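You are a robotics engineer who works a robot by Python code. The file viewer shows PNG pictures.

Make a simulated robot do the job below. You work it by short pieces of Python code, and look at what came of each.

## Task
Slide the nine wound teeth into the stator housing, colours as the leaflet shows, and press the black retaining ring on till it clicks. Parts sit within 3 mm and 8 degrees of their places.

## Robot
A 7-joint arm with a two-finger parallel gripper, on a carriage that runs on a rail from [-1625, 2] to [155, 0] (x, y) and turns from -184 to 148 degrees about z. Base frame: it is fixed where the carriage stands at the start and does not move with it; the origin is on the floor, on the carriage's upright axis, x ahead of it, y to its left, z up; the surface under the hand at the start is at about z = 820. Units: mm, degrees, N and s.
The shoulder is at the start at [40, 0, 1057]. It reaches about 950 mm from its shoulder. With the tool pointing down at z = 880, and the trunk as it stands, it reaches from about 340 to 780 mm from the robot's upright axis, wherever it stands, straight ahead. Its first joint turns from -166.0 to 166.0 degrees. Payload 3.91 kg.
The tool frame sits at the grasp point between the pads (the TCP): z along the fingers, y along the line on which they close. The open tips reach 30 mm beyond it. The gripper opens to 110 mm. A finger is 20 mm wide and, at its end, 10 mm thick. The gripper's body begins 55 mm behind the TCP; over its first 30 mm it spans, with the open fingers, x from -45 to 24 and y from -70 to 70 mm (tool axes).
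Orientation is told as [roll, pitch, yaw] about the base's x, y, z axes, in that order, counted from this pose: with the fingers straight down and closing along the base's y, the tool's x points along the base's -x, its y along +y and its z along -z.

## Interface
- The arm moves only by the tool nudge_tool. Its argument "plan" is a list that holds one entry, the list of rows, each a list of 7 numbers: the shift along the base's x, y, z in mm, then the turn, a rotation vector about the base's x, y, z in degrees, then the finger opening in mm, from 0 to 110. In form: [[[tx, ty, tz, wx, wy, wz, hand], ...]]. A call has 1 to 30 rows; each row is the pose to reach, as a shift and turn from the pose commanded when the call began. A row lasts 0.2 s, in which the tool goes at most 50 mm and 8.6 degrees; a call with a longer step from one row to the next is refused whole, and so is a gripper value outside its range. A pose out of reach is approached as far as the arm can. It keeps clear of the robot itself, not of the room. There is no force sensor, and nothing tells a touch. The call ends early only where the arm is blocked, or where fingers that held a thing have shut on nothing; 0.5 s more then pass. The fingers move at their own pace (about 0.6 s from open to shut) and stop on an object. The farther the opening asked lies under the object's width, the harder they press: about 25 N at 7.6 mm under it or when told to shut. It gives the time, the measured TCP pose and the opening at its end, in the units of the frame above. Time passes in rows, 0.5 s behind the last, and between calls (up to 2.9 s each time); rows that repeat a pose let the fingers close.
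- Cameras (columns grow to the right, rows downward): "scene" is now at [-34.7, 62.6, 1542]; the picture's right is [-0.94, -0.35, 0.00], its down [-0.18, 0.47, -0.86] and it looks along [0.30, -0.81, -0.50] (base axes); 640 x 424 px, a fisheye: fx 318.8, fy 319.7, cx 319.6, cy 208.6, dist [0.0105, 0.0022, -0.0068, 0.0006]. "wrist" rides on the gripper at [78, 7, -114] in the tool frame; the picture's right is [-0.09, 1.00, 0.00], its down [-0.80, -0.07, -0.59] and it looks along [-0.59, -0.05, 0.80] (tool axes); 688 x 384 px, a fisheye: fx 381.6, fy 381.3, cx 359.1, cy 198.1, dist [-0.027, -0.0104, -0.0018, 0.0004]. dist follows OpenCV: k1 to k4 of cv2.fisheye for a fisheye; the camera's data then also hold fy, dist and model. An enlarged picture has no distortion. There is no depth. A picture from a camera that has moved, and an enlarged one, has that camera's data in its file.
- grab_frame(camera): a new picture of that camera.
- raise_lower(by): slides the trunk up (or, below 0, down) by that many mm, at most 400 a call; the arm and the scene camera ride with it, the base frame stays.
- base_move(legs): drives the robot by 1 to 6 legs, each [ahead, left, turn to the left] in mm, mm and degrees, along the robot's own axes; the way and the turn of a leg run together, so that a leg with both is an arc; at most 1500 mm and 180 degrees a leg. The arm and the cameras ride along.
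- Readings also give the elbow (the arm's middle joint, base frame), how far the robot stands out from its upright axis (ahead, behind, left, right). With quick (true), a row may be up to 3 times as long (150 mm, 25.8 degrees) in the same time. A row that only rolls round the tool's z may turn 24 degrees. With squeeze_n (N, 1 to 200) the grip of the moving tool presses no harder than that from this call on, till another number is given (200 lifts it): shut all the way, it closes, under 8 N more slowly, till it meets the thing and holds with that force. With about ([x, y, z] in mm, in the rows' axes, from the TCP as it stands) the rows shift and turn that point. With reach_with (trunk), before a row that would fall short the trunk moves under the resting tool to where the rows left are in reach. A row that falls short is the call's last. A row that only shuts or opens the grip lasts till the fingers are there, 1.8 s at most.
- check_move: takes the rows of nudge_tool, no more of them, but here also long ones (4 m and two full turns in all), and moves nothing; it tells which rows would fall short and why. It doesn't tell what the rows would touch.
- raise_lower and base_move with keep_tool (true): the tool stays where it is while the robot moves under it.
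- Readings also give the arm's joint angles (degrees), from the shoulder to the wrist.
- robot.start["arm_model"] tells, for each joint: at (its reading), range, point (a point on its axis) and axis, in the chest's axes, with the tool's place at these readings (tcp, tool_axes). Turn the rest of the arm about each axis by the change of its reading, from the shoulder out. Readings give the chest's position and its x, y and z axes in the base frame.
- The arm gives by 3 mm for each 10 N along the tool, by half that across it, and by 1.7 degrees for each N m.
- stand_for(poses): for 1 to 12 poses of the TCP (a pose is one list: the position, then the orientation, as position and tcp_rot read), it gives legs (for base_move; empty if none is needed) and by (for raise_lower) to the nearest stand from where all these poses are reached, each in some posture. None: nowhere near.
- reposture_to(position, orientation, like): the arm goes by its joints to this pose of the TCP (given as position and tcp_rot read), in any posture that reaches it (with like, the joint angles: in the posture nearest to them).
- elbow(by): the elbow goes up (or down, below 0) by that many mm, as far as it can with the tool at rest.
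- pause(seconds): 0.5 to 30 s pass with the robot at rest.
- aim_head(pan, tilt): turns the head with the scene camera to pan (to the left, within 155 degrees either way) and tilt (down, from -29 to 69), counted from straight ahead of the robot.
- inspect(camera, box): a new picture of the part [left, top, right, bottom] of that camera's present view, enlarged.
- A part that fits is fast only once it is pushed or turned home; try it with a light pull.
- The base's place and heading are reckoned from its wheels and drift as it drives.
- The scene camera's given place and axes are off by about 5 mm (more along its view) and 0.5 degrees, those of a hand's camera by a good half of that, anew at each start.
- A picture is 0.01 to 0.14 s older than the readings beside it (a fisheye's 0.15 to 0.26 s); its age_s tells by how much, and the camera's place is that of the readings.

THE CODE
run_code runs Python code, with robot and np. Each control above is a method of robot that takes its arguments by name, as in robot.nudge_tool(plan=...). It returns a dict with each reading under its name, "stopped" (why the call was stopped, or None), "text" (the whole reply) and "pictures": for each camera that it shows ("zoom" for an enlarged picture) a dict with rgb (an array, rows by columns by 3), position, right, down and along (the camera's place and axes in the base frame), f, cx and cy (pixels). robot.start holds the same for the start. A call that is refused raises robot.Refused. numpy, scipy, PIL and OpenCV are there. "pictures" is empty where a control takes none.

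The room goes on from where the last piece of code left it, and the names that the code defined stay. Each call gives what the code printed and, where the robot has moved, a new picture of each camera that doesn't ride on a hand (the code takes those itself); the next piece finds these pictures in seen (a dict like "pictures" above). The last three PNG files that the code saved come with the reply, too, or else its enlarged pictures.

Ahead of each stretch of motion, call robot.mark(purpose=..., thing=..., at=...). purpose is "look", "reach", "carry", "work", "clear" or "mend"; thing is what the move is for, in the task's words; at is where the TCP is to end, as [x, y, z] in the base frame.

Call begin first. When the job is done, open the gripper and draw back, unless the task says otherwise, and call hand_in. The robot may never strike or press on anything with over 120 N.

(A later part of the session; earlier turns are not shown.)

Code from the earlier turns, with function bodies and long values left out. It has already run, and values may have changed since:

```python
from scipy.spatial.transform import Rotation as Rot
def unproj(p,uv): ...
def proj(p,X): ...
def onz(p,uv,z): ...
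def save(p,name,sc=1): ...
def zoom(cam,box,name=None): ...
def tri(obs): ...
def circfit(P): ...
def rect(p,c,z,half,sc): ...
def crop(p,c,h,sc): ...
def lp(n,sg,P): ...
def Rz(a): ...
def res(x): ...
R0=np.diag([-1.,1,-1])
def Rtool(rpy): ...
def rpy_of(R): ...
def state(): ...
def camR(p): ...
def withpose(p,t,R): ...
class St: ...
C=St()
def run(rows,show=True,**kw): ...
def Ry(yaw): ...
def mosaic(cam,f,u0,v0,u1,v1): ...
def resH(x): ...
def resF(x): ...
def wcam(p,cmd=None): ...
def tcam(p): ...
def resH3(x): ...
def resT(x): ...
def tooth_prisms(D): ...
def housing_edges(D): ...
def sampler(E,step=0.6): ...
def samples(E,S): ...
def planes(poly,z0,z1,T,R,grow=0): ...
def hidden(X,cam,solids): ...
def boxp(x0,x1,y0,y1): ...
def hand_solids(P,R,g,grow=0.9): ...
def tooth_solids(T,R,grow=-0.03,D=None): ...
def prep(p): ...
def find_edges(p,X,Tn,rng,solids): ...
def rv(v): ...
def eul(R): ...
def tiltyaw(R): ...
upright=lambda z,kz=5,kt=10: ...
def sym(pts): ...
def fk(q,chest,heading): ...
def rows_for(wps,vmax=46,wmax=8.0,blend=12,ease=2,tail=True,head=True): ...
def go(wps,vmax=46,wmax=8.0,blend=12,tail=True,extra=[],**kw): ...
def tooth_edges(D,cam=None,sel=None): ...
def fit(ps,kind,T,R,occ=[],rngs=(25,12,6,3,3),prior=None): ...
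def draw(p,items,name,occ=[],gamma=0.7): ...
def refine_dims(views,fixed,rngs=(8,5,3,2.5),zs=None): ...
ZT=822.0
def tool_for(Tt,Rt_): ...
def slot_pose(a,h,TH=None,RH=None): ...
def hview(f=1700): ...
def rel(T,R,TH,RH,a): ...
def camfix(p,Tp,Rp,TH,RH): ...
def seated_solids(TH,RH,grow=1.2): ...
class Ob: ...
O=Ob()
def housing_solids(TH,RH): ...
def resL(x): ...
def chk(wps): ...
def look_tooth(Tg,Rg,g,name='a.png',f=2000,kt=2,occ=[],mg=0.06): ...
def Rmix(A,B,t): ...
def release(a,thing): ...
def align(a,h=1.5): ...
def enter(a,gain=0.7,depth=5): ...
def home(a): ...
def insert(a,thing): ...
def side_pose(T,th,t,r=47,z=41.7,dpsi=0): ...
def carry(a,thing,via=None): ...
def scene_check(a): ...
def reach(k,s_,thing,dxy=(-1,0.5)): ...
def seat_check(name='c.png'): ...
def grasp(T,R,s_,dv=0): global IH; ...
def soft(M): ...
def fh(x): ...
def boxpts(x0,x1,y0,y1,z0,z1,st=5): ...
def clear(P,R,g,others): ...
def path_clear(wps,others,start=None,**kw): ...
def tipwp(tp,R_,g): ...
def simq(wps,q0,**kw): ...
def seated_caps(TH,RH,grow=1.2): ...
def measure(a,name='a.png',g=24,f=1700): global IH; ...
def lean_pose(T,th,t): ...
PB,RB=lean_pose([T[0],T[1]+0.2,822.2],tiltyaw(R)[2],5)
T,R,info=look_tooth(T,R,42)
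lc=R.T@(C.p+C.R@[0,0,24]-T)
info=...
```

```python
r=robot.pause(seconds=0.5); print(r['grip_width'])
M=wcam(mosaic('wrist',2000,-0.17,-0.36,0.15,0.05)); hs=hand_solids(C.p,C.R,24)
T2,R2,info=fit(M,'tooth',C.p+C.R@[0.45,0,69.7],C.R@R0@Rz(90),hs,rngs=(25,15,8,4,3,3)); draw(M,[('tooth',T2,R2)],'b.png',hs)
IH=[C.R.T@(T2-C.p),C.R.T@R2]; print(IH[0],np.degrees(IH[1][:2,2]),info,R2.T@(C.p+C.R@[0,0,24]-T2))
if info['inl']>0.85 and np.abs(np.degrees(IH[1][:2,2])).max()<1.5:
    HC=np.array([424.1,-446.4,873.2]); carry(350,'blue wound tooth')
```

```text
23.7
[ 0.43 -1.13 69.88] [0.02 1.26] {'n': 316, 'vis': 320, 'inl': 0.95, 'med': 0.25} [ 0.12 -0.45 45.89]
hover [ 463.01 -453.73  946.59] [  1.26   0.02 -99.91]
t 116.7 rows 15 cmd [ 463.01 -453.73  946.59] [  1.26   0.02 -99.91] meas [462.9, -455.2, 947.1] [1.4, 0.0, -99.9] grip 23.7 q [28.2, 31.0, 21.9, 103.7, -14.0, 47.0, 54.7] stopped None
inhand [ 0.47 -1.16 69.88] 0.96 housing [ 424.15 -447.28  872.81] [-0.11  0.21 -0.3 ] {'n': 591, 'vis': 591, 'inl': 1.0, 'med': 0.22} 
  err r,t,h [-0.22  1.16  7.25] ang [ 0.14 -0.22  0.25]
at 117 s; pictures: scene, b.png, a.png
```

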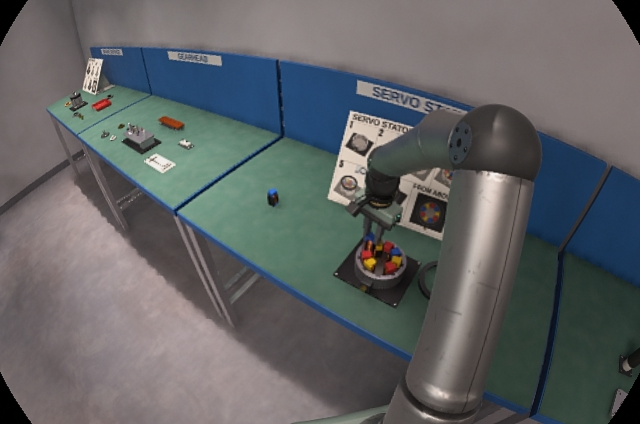

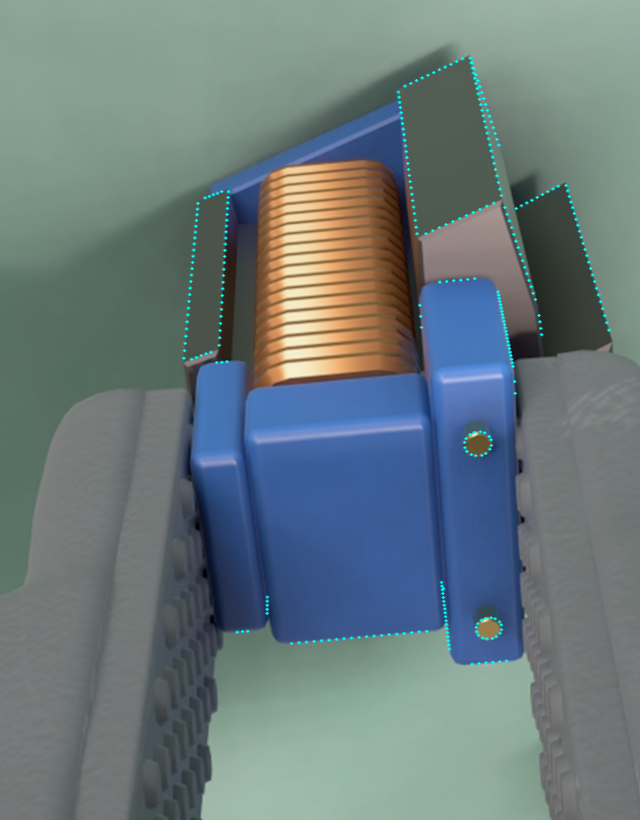

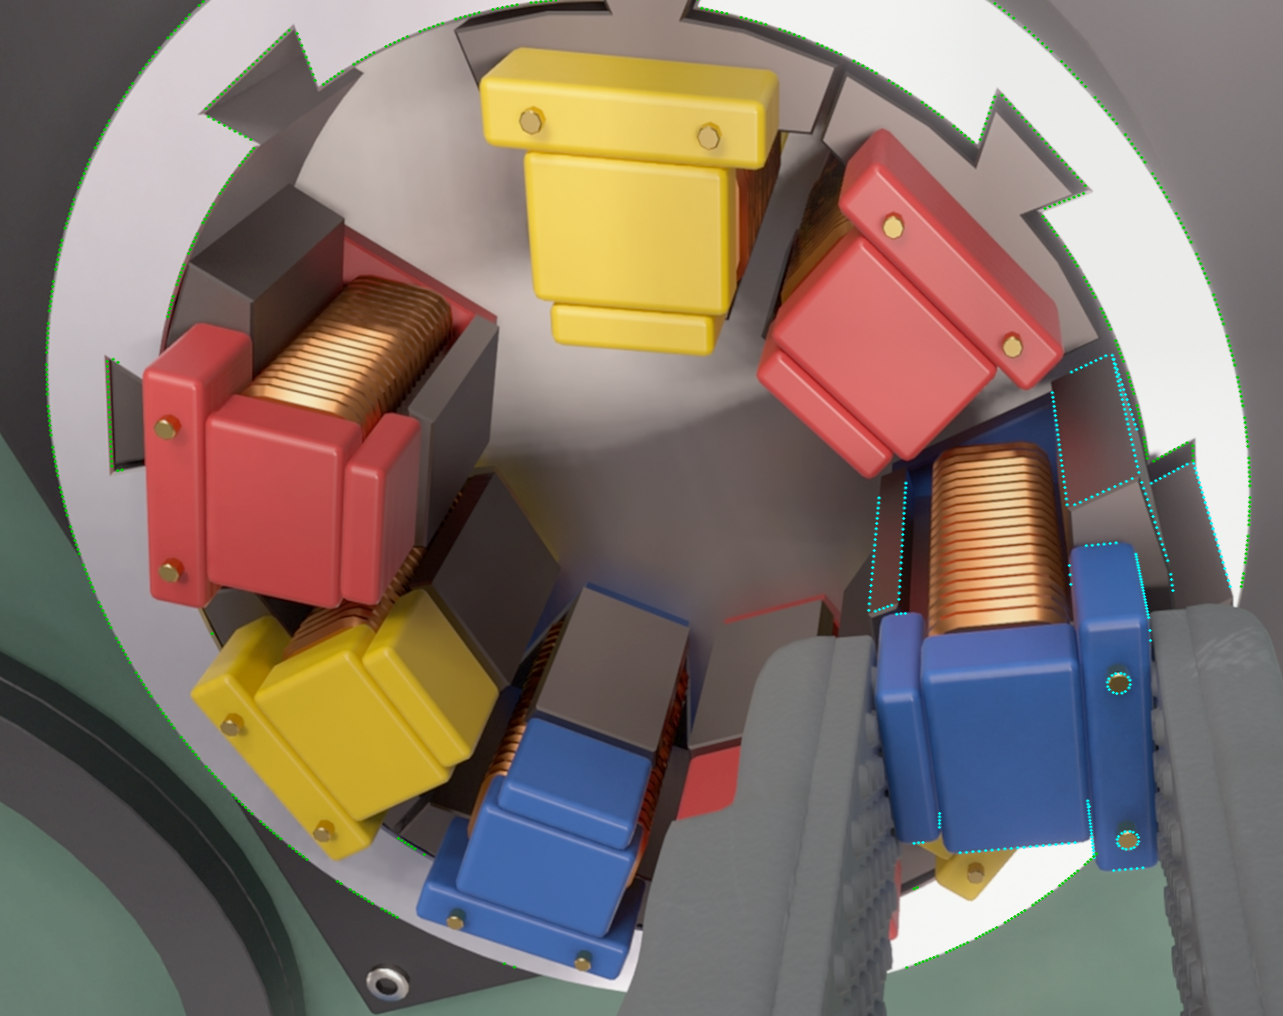

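```python
MR1=wcam(mosaic('wrist',1100,-1.4,-0.35,-0.4,0.25)); MR1=camfix(MR1,O.TH,O.RH,np.array([424.7,-446.2,873.2]),np.eye(3)); save(MR1,'c.png')
def align(a,h=1.5,gain=0.6):
    F=O.RH@Rz(a); d=-gain*(F@[O.e[0]+0.1,O.e[1],0]); d[2]=h-O.e[2]+np.clip(HC[2]-O.TH[2],-1,2)*0.7
    w=np.degrees(Rot.from_matrix(F@O.R.T).as_rotvec())
    if np.linalg.norm(w)<0.7: w*=0
    dl=O.T+O.R@[18.5,0,3.5]-C.p; d=d+dl-rv(w)@dl
    run([[float(x) for x in (d[0]*k,d[1]*k,d[2]*kz,*(w*k),C.g)] for k,kz in((0.9,0.35),(1,0.8),(1,0.97),(1,1))]); measure(a)
def insert(a,thing):
    align(a)
    if abs(O.e[0]+0.1)>1.1 or abs(O.e[1])>0.8: align(a)
    if abs(O.e[0]+0.1)>1.1 or abs(O.e[1])>0.8 or O.ih['inl']<0.6 or O.it['inl']<0.7: print('not aligned'); return False
    robot.mark(purpose='work',thing=thing,at=[float(C.p[0]),float(C.p[1]),float(C.p[2]-36)])
    if not enter(a,gain=0.6): print('not entered'); return False
    return home(a)
print(insert(350,'blue wound tooth'))
```

```text
t 117.8 rows 4 cmd [ 462.95 -454.43  941.11] [  1.26   0.02 -99.91] meas [462.4, -455.7, 940.8] [1.4, 0.0, -99.9] grip 23.7 q [28.0, 31.7, 21.6, 103.6, -14.2, 46.4, 54.7] stopped None
inhand [ 0.4  -1.15 69.99] 0.94 housing [ 423.79 -446.41  872.81] [-0.08  0.22 -0.29] {'n': 558, 'vis': 558, 'inl': 1.0, 'med': 0.21} 
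  err r,t,h [ 0.36 -0.36  1.68] ang [ 0.12 -0.25  0.32]
t 118.8 rows 4 cmd [ 462.72 -454.16  934.43] [  1.26   0.02 -99.91] meas [462.6, -454.5, 933.8] [1.4, 0.0, -99.9] grip 23.7 q [27.7, 32.3, 21.2, 104.0, -14.5, 45.5, 55.0] stopped None
inhand [ 0.36 -1.16 70.03] 0.92 housing [ 423.61 -447.03  873.15] [-0.05  0.22 -0.27] {'n': 593, 'vis': 593, 'inl': 1.0, 'med': 0.24} 
  err r,t,h [ 0.13  0.45 -5.33] ang [ 0.06 -0.18  0.24]
t 120.2 rows 6 cmd [ 462.72 -454.16  903.24] [  1.26   0.02 -99.91] meas [463.4, -455.4, 906.5] [1.1, 0.0, -99.9] grip 23.7 q [26.6, 35.0, 19.8, 104.7, -15.5, 42.3, 55.8] stopped None
inhand [ 0.34  0.   69.6 ] 0.85 housing [ 424.62 -446.86  870.1 ] [-0.12  0.15 -0.19] {'n': 555, 'vis': 555, 'inl': 0.98, 'med': 0.4} 
  err r,t,h [  0.16   0.24 -32.69] ang [-1.14  0.14  0.7 ]
True
at 120 s; pictures: scene, c.png, a.png, b.png
```

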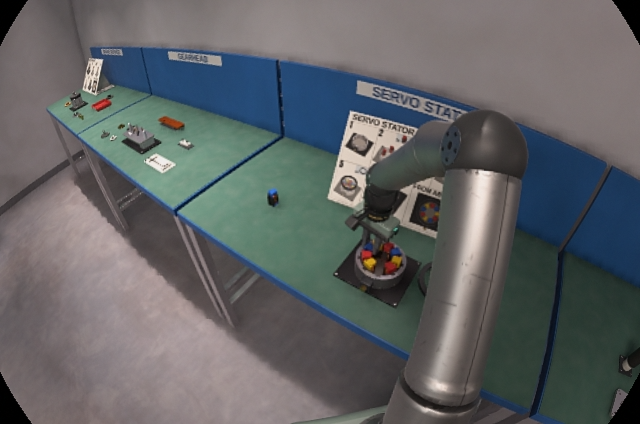

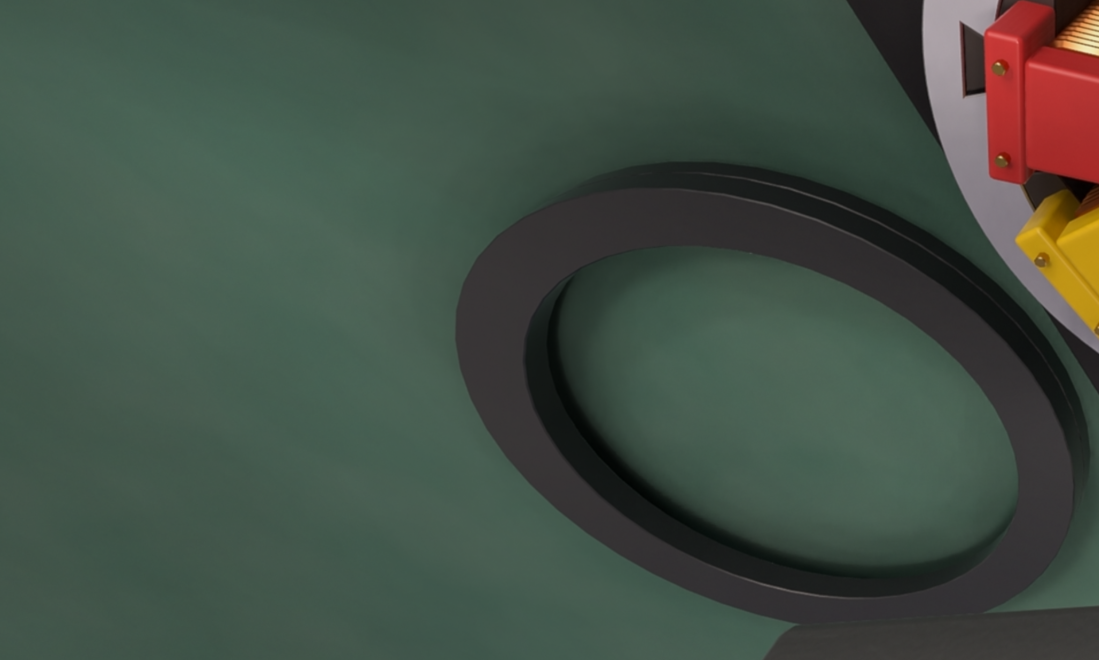

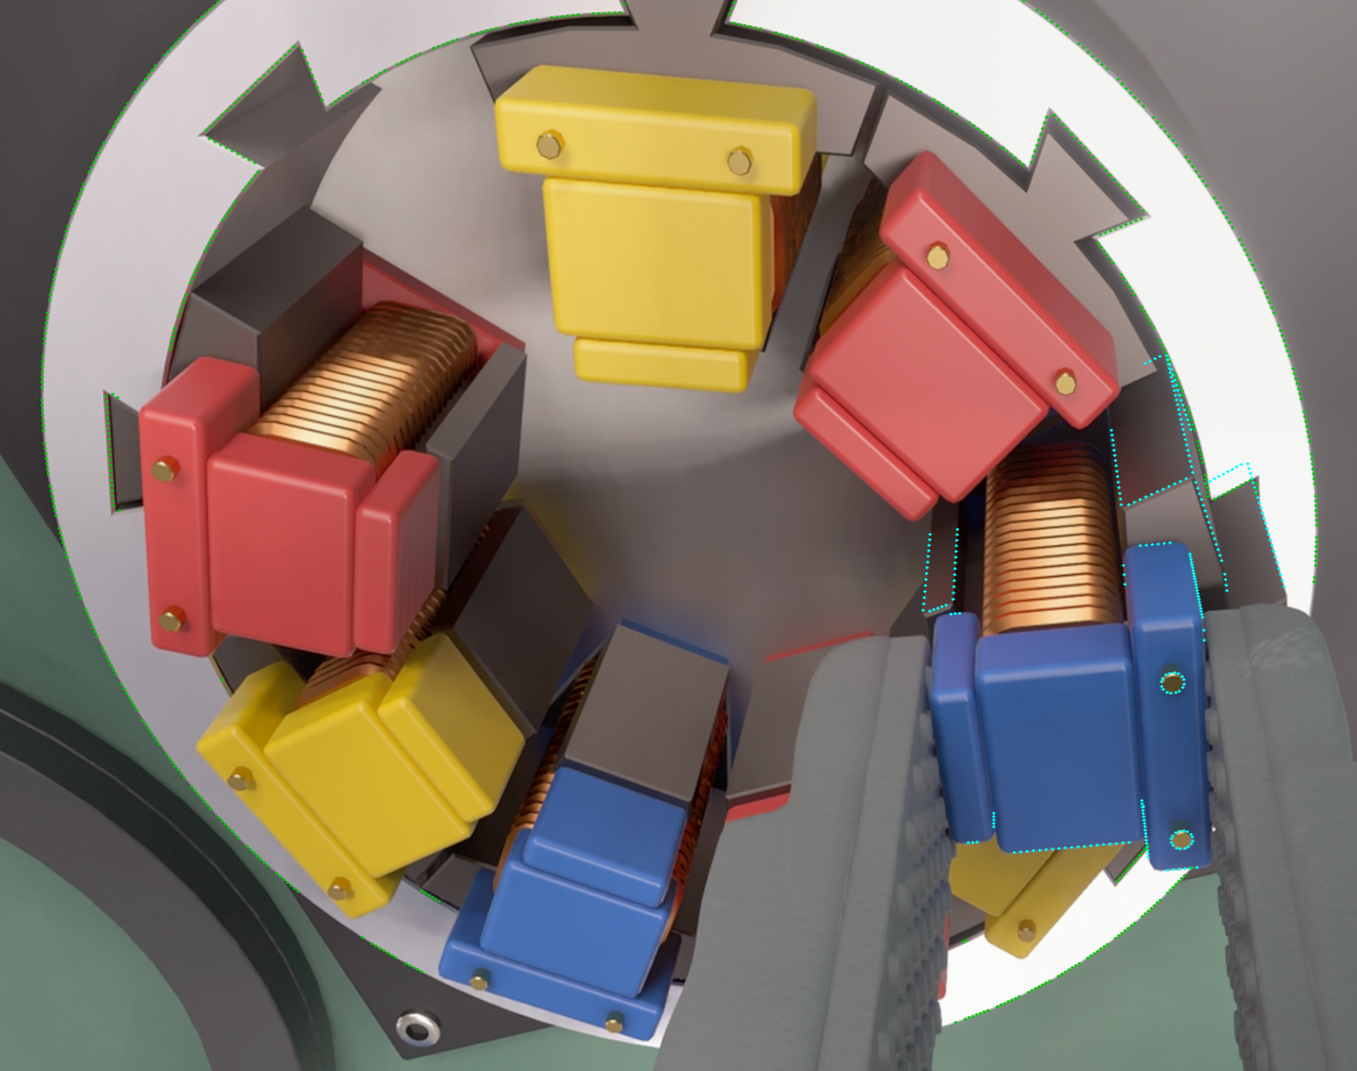

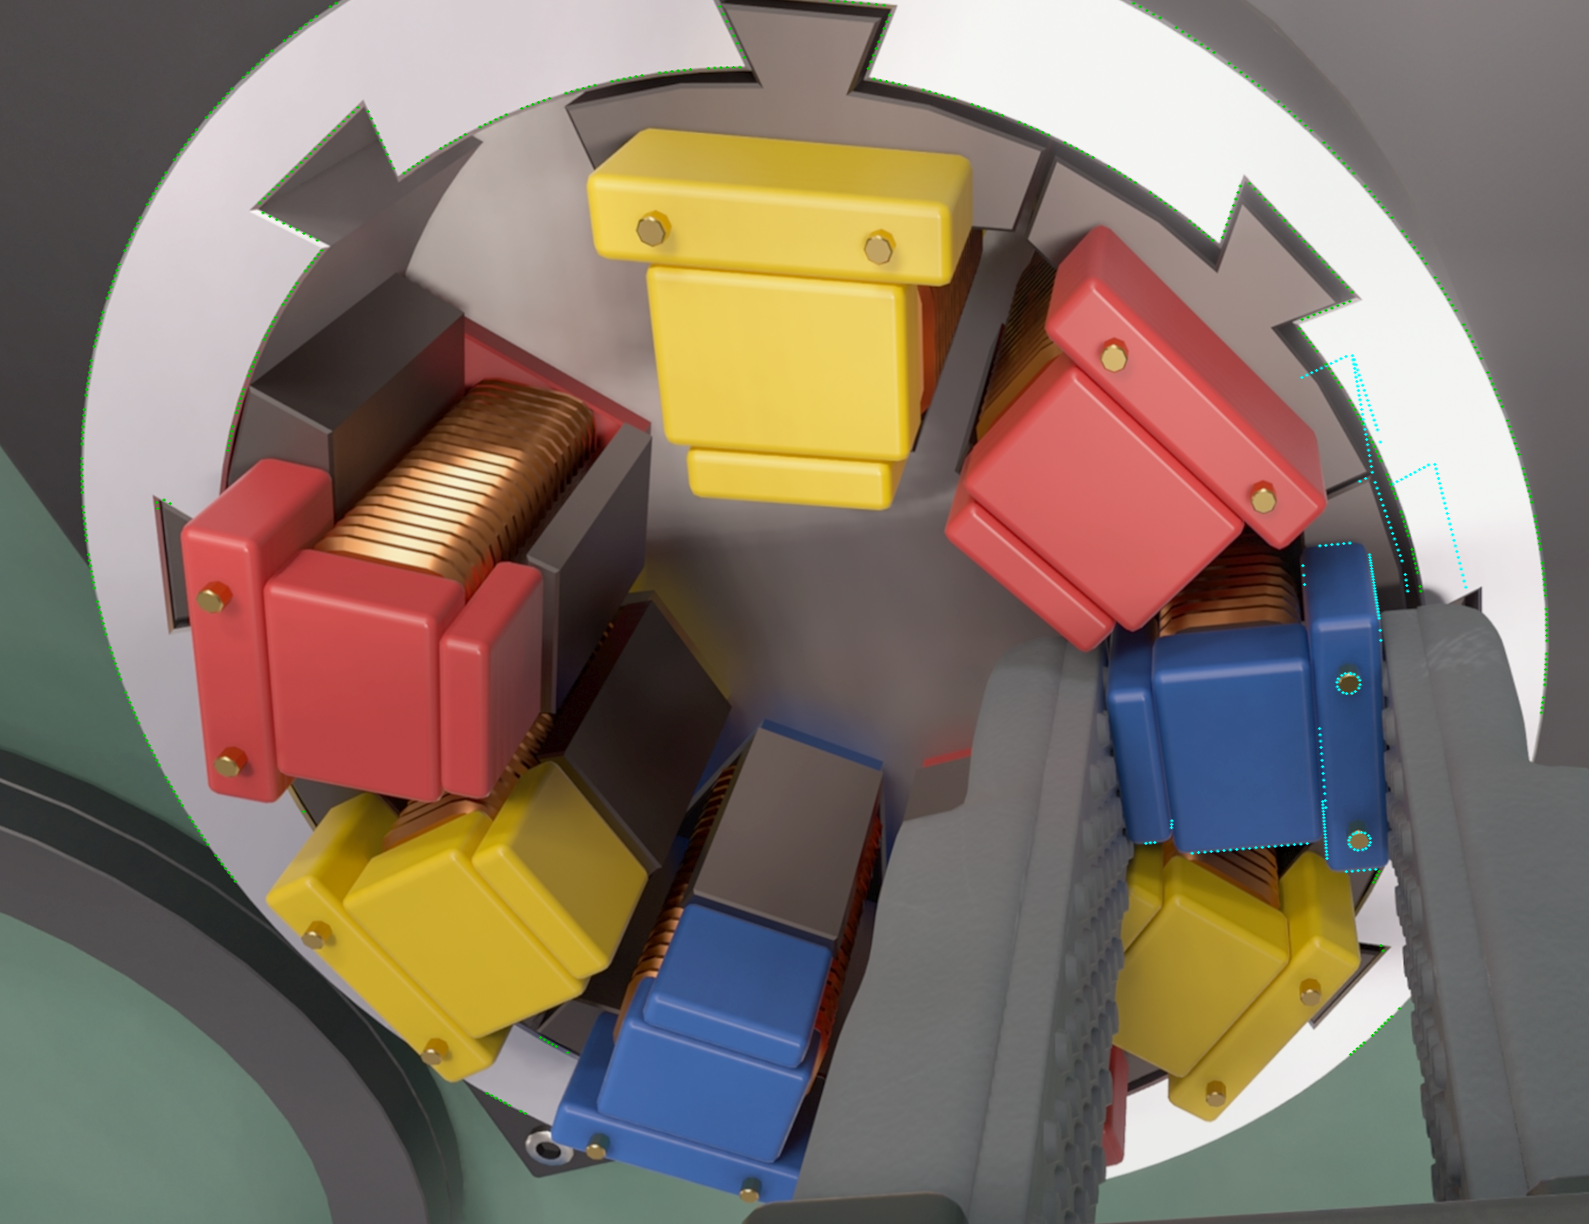

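```python
NB={}
for a in (70,150):
    T1,R1_,i1=fit(O.M,'tooth',*slot_pose(a,-37.3,O.TH,O.RH),hand_solids(C.p,C.R,24)+housing_solids(O.TH,O.RH),rngs=(16,8,4,3)); F=O.RH@Rz(110)
    NB[a]=F.T@(T1+R1_@[-12,8 if a==70 else -8,53]-O.TH); print(a,rel(T1,R1_,O.TH,O.RH,a),i1,NB[a])
def pitch_pose(T,th,t,v0=7.6,d=10):
    Rg=Rtool([0,-t,th-90]); return np.array(T,float)+Rz(th)@[0,v0,53.2-d]-Rg@[10,0,30],Rg
for t in (18,20):
    PB,RB=pitch_pose([841,-497.5,822.3],72.3,t); print(t,PB)
    chk([(np.r_[C.p[:2],932],C.R,40),(PB+[-8,3,42],RB,50),(PB+[-2,1,23],RB,50),(PB,RB,50),(PB+[5,-3,0],RB,50),(PB+[10,-6,0],RB,50),(PB+[15,-9,0],RB,50)])
```

```text
70 (array([ -0.38,   0.25, -33.29]), array([ 0.01, -0.16, -0.14])) {'n': 385, 'vis': 390, 'inl': 0.96, 'med': 0.39} [ 26.44 -11.5   16.24]
150 (array([  0.03,  -0.67, -33.19]), array([-0.15,  0.18, -0.03])) {'n': 462, 'vis': 463, 'inl': 0.89, 'med': 0.31} [26.83 11.42 16.25]
18 [ 833.99 -495.26  897.12]
would fall short: row 5, 6, 7 (row 5: the arm is stretched; short by 8.0 mm and 0.0 degrees; no clear posture reaches the last pose from here; it does with the tool turned by [-9.0, -29.0, 0.0] degrees about the base axes; with reach_with the robot looks for a place from which the rows are in reach)
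20 [ 832.94 -494.93  897.11]
would fall short: row 6, 7 (row 6: the arm is stretched; short by 7.0 mm and 0.0 degrees; no clear posture reaches the last pose from here; it does with the tool turned by [-9.0, -29.0, 0.0] degrees about the base axes; with reach_with the robot looks for a place from which the rows are in reach)
at 120 s; pictures: scene
```

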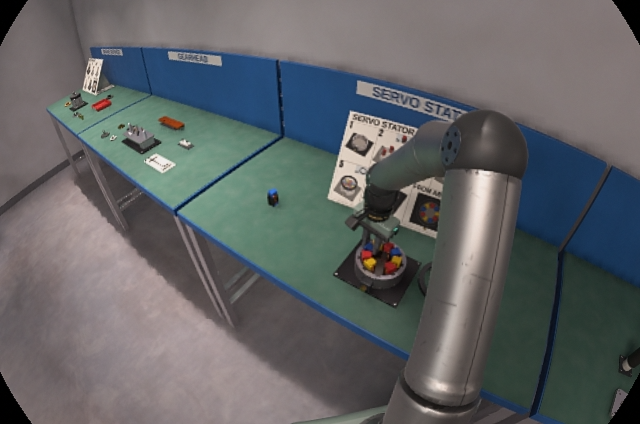

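```python
PB,RB=pitch_pose([841,-497.5,822.3],72.3,21)
release(350,'blue wound tooth')
robot.mark(purpose='reach',thing='blue wound tooth',at=[float(v) for v in PB])
r=go([(C.p+[20,-2,10],Rmix(C.R,RB,0.06),42),(PB+[-10,4,42],RB,46),(PB+[-1,0.5,22],RB,46)],blend=20)
T,R,info=look_tooth(np.array([841,-497.5,ZT]),Rz(72.3),46)
seat_check()
ZRing=zoom('scene',[402,242,486,326],'b.png')
```

```text
t 121.4 rows 4 cmd [ 462.72 -454.16  932.  ] [  1.26   0.02 -99.91] meas [462.7, -456.7, 931.0] [1.1, 0.1, -99.9] grip 39.4 q [27.2, 32.5, 20.5, 103.9, -14.2, 45.4, 54.7] stopped None
t 124.9 rows 16 cmd [ 831.41 -494.26  919.09] [ -0.  -21.  -17.7] meas [831.7, -494.2, 919.4] [0.0, -21.0, -17.8] grip 45.5 q [1.0, 73.8, 37.9, 31.0, -32.5, 60.6, -11.4] stopped None
tooth [ 840.51 -499.1   822.93] [-0.08  0.02 71.92] {'n': 498, 'vis': 499, 'inl': 0.95, 'med': 0.38} cap top in tool [ 6.01 -1.85 43.72]
[ 424.41 -447.6   871.57] {'n': 256, 'vis': 603, 'inl': 0.41, 'med': 0.12}
at 125 s; pictures: scene, a.png, c.png, b.png
```

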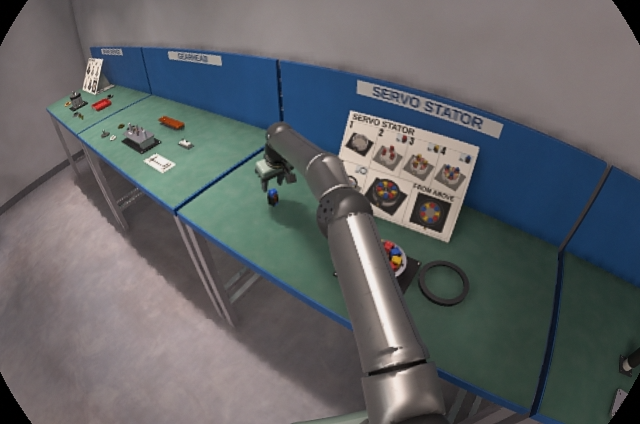

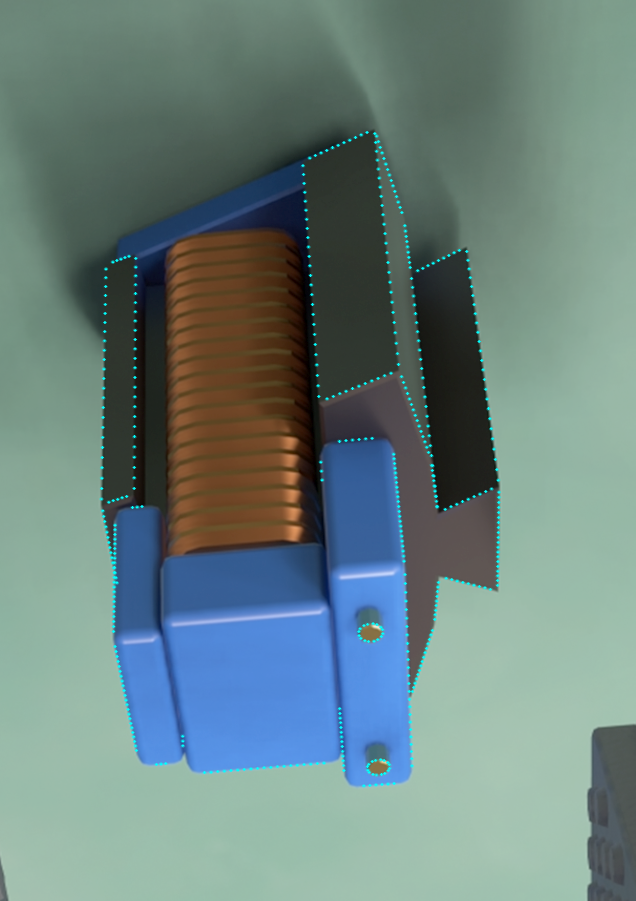

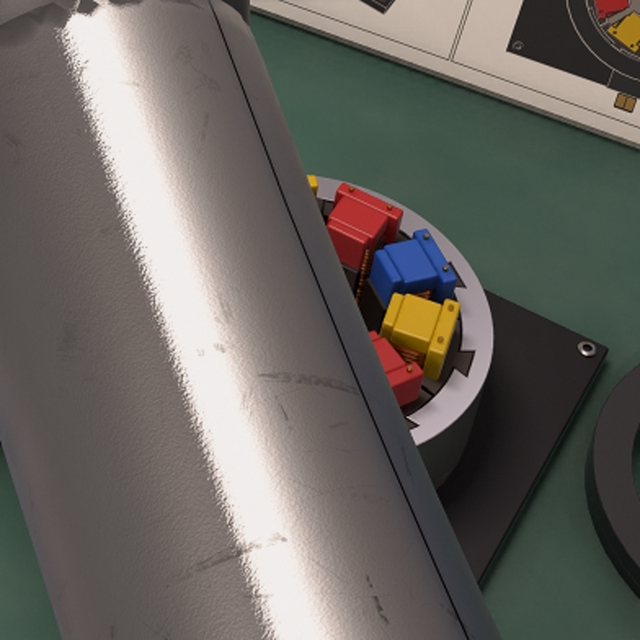

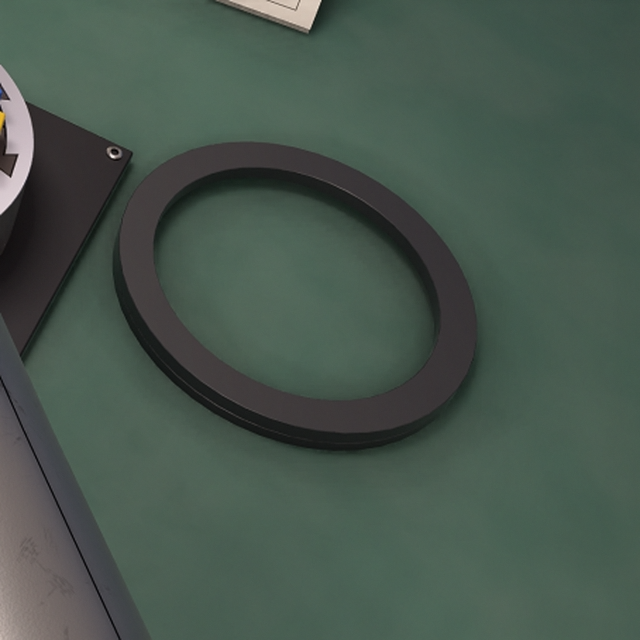

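```python
PB,RB=pitch_pose([T[0],T[1]+0.4,822.7],tiltyaw(R)[2],20.5,v0=7.6,d=10.5)
r=go([(PB+[0,0,13],RB,42),(PB,RB,34)],vmax=12,blend=4,extra=[0])
T2,R2,info=look_tooth(T,R,24,'b.png',kt=0.3)
IH=[C.R.T@(T2-C.p),C.R.T@R2]
print('pad corners in tooth frame',R2.T@(C.p+C.R@[10,0,30]-T2),R2.T@(C.p+C.R@[-10,0,30]-T2))
Pt,Rt=tool_for(*slot_pose(110,3.5)); chk([(C.p+[0,0,20],C.R,0),(C.p+[-35,7,72],Rmix(C.R,Rt,0.2),0),(Pt+[0,0,35],Rt,0),(Pt,Rt,0),(Pt-[0,0,42],Rt,0)])
print(simq([(C.p+[-35,7,72],Rmix(C.R,Rt,0.2),0),(Pt+[0,0,35],Rt,0),(Pt-[0,0,42],Rt,0)],C.r['joint angles']).round(0)[::2])
```

```text
t 126.5 rows 5 cmd [ 832.2  -495.99  897.  ] [  0.   -20.5  -18.08] meas [833.3, -497.0, 897.2] [0.0, -20.5, -18.2] grip 23.9 q [0.3, 76.3, 37.3, 28.7, -32.4, 60.4, -11.8] stopped None
tooth [ 840.48 -497.94  822.88] [-0.29 -0.97 72.37] {'n': 413, 'vis': 422, 'inl': 0.94, 'med': 0.31} cap top in tool [-0.64 -0.22 22.58]
pad corners in tooth frame [ 0.09  7.36 42.52] [  0.07 -11.37  49.53]
every row is in reach
[[  2.  73.  38.  34. -32.  60. -12.]
 [ 11.  62.  41.  51. -31.  58. -18.]
 [ 25.  51.  46.  76. -29.  49. -24.]
 [ 40.  45.  52.  93. -27.  44. -33.]
 [ 56.  40.  60. 106. -25.  43. -45.]
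 [ 73.  38.  69. 115. -23.  44. -59.]
 [ 75.  41.  66. 119. -27.  40. -62.]
 [ 72.  43.  62. 120. -29.  36. -61.]
 [ 72.  44.  61. 120. -30.  36. -61.]]
at 127 s; pictures: scene, b.png
```

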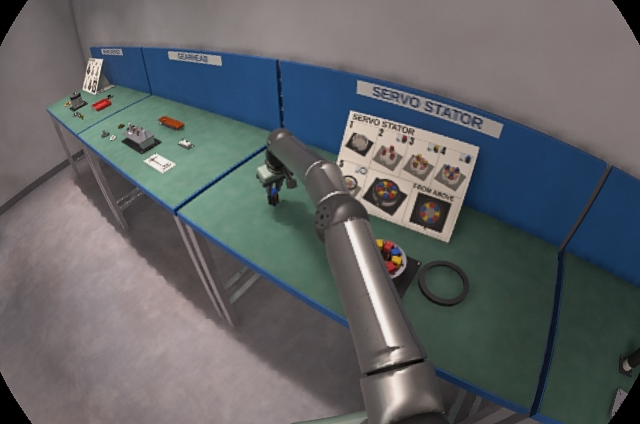

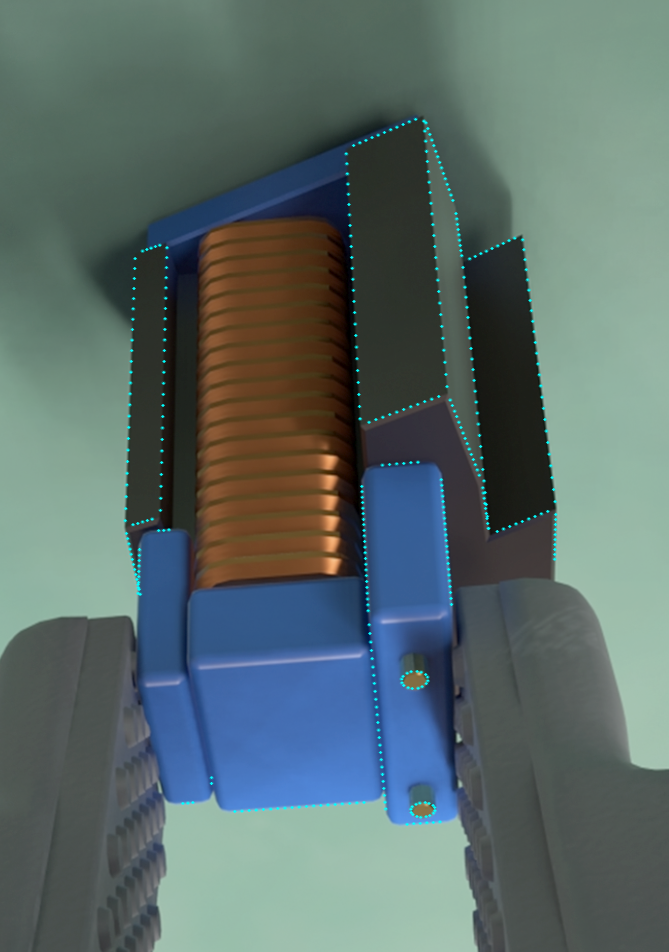

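```python
HC=np.array([424.9,-445.8,873.3])
carry(110,'blue wound tooth')
scene_check(110)
```

```text
hover [ 402.99 -410.5   950.92] [ -1.08 -20.53  19.93]
t 130.2 rows 16 cmd [ 402.99 -410.5   950.92] [ -1.08 -20.53  19.93] meas [404.1, -411.5, 951.4] [-0.9, -20.5, 19.6] grip 23.9 q [76.3, 41.9, 68.2, 118.9, -28.0, 41.5, -60.0] stopped None
inhand [18.06  0.79 72.61] 0.97 housing [ 424.11 -445.28  873.24] [-0.08  0.14  0.12] {'n': 319, 'vis': 319, 'inl': 0.98, 'med': 0.33} 
  err r,t,h [-0.71 -0.73  7.03] ang [-0.23 -0.08 -0.13]
two cams (array([-0.71, -0.4 ,  7.21]), array([-0.21, -0.22, -0.05])) {'n': 440, 'vis': 443, 'inl': 0.99, 'med': 0.13} {'n': 618, 'vis': 621, 'inl': 0.96, 'med': 0.34}
at 130 s; pictures: scene, a.png, c.png
```

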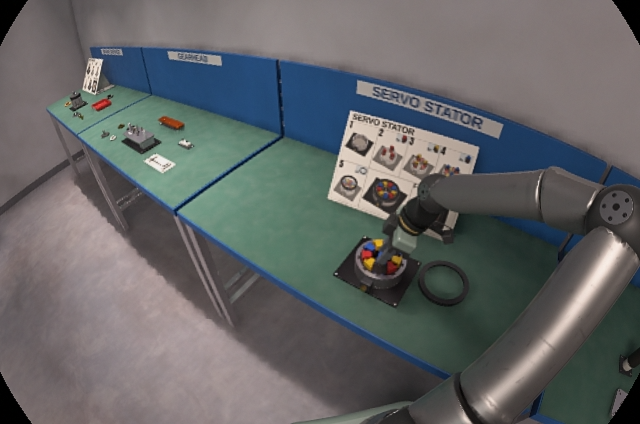

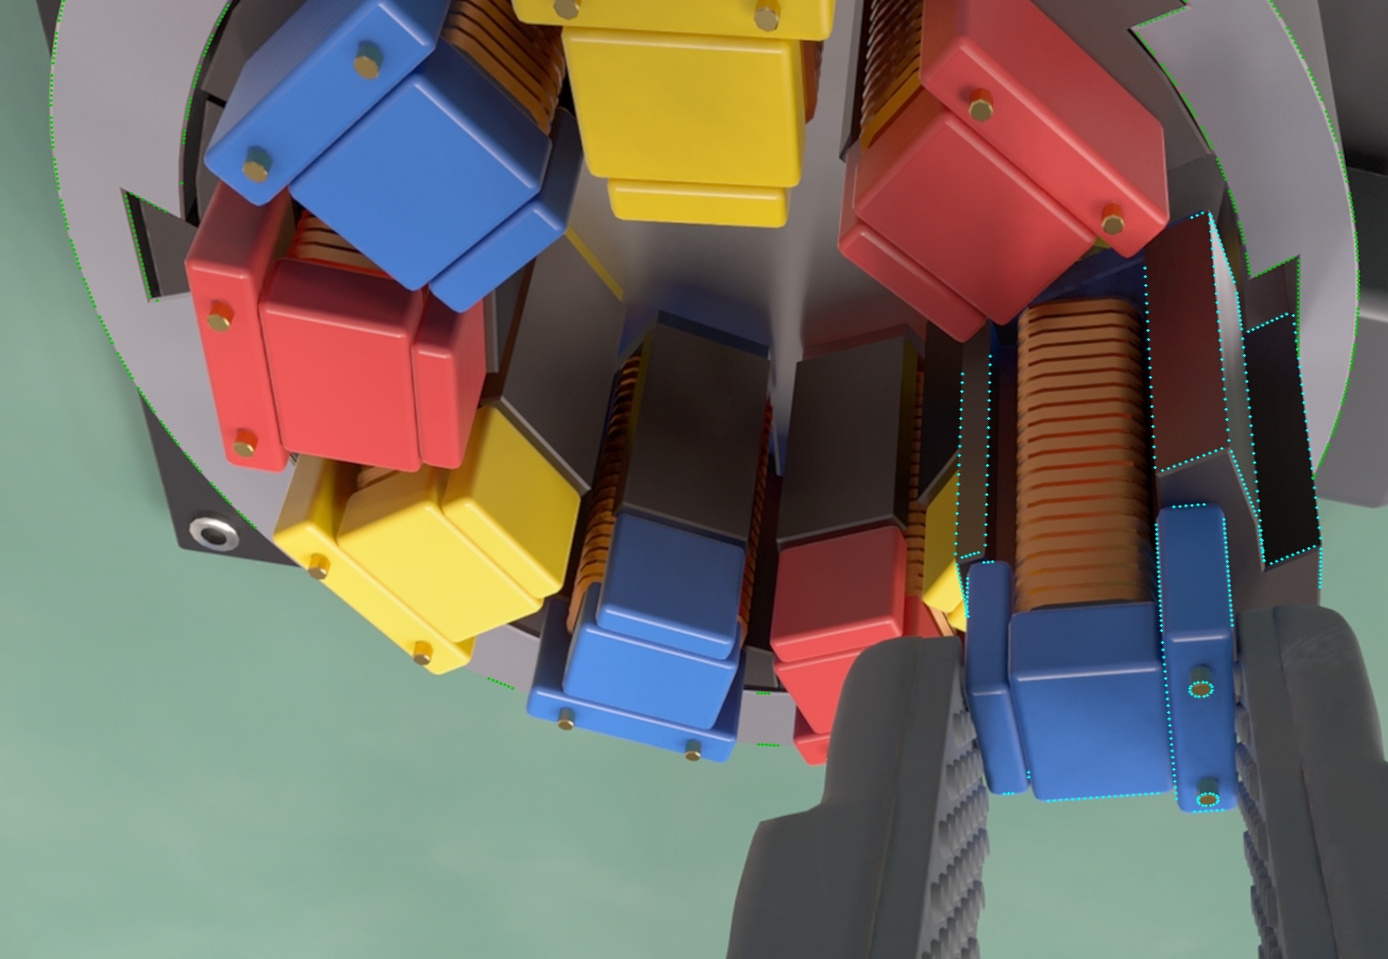

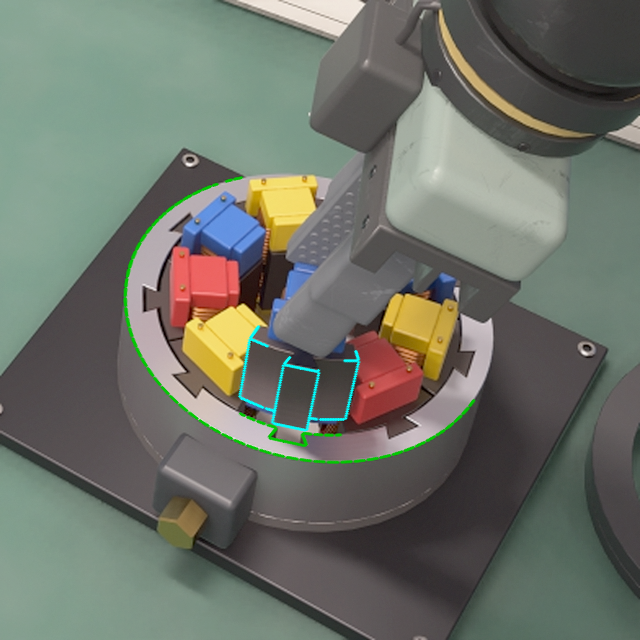

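```python
O.e[1]=-0.45
align(110); scene_check(110)
if abs(O.e[0]+0.1)<1.1 and abs(O.e[1]+0.2)<0.8:
    O.e[1]+=0.2
    robot.mark(purpose='work',thing='blue wound tooth',at=[float(C.p[0]),float(C.p[1]),910])
    if enter(110,gain=0.6):
        zt=HC[2]-37+(C.p-O.T)[2]-1.5
        go([(np.r_[C.p[:2],zt],C.R,C.g)],vmax=9); measure(110,'b.png'); _=zoom('scene',[338,215,424,301],'c.png')
```

```text
t 131.0 rows 4 cmd [ 402.61 -410.25  945.43] [ -1.08 -20.53  19.93] meas [402.1, -412.7, 945.9] [-0.8, -20.5, 19.6] grip 23.9 q [76.0, 42.2, 67.5, 119.2, -28.5, 40.8, -59.9] stopped None
inhand [18.21  0.78 72.42] 0.96 housing [ 424.95 -445.2   873.01] [-0.09  0.06  0.27] {'n': 318, 'vis': 318, 'inl': 0.98, 'med': 0.41} 
  err r,t,h [-0.12  0.4   1.81] ang [-0.14 -0.24 -0.28]
two cams (array([-0.13,  0.72,  1.98]), array([-0.1 , -0.38, -0.21])) {'n': 372, 'vis': 372, 'inl': 1.0, 'med': 0.09} {'n': 602, 'vis': 608, 'inl': 0.96, 'med': 0.34}
t 132.2 rows 4 cmd [ 402.95 -410.11  938.62] [ -1.08 -20.53  19.93] meas [404.9, -410.5, 938.5] [-0.9, -20.5, 19.6] grip 23.9 q [75.1, 42.6, 66.4, 119.5, -29.2, 39.8, -59.5] stopped None
inhand [18.29  0.74 72.42] 0.96 housing [ 424.51 -445.77  873.43] [-0.24 -0.12  0.14] {'n': 339, 'vis': 339, 'inl': 0.98, 'med': 0.46} 
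  err r,t,h [ 0.23 -0.34 -5.58] ang [ 0.03 -0.54 -0.16]
t 133.3 rows 5 cmd [ 402.95 -410.11  909.03] [ -1.08 -20.53  19.93] meas [403.5, -410.9, 913.2] [-1.0, -20.5, 19.7] grip 23.9 q [72.5, 44.4, 62.5, 120.2, -31.5, 36.4, -58.9] stopped None
inhand [19.92  0.64 69.83] 0.93 housing [ 424.44 -445.69  870.35] [-0.18 -0.    0.12] {'n': 511, 'vis': 511, 'inl': 0.95, 'med': 0.48} 
  err r,t,h [  0.13   2.14 -30.18] ang [ 0.12 -0.78 -0.07]
at 133 s; pictures: scene, a.png, b.png, c.png
```

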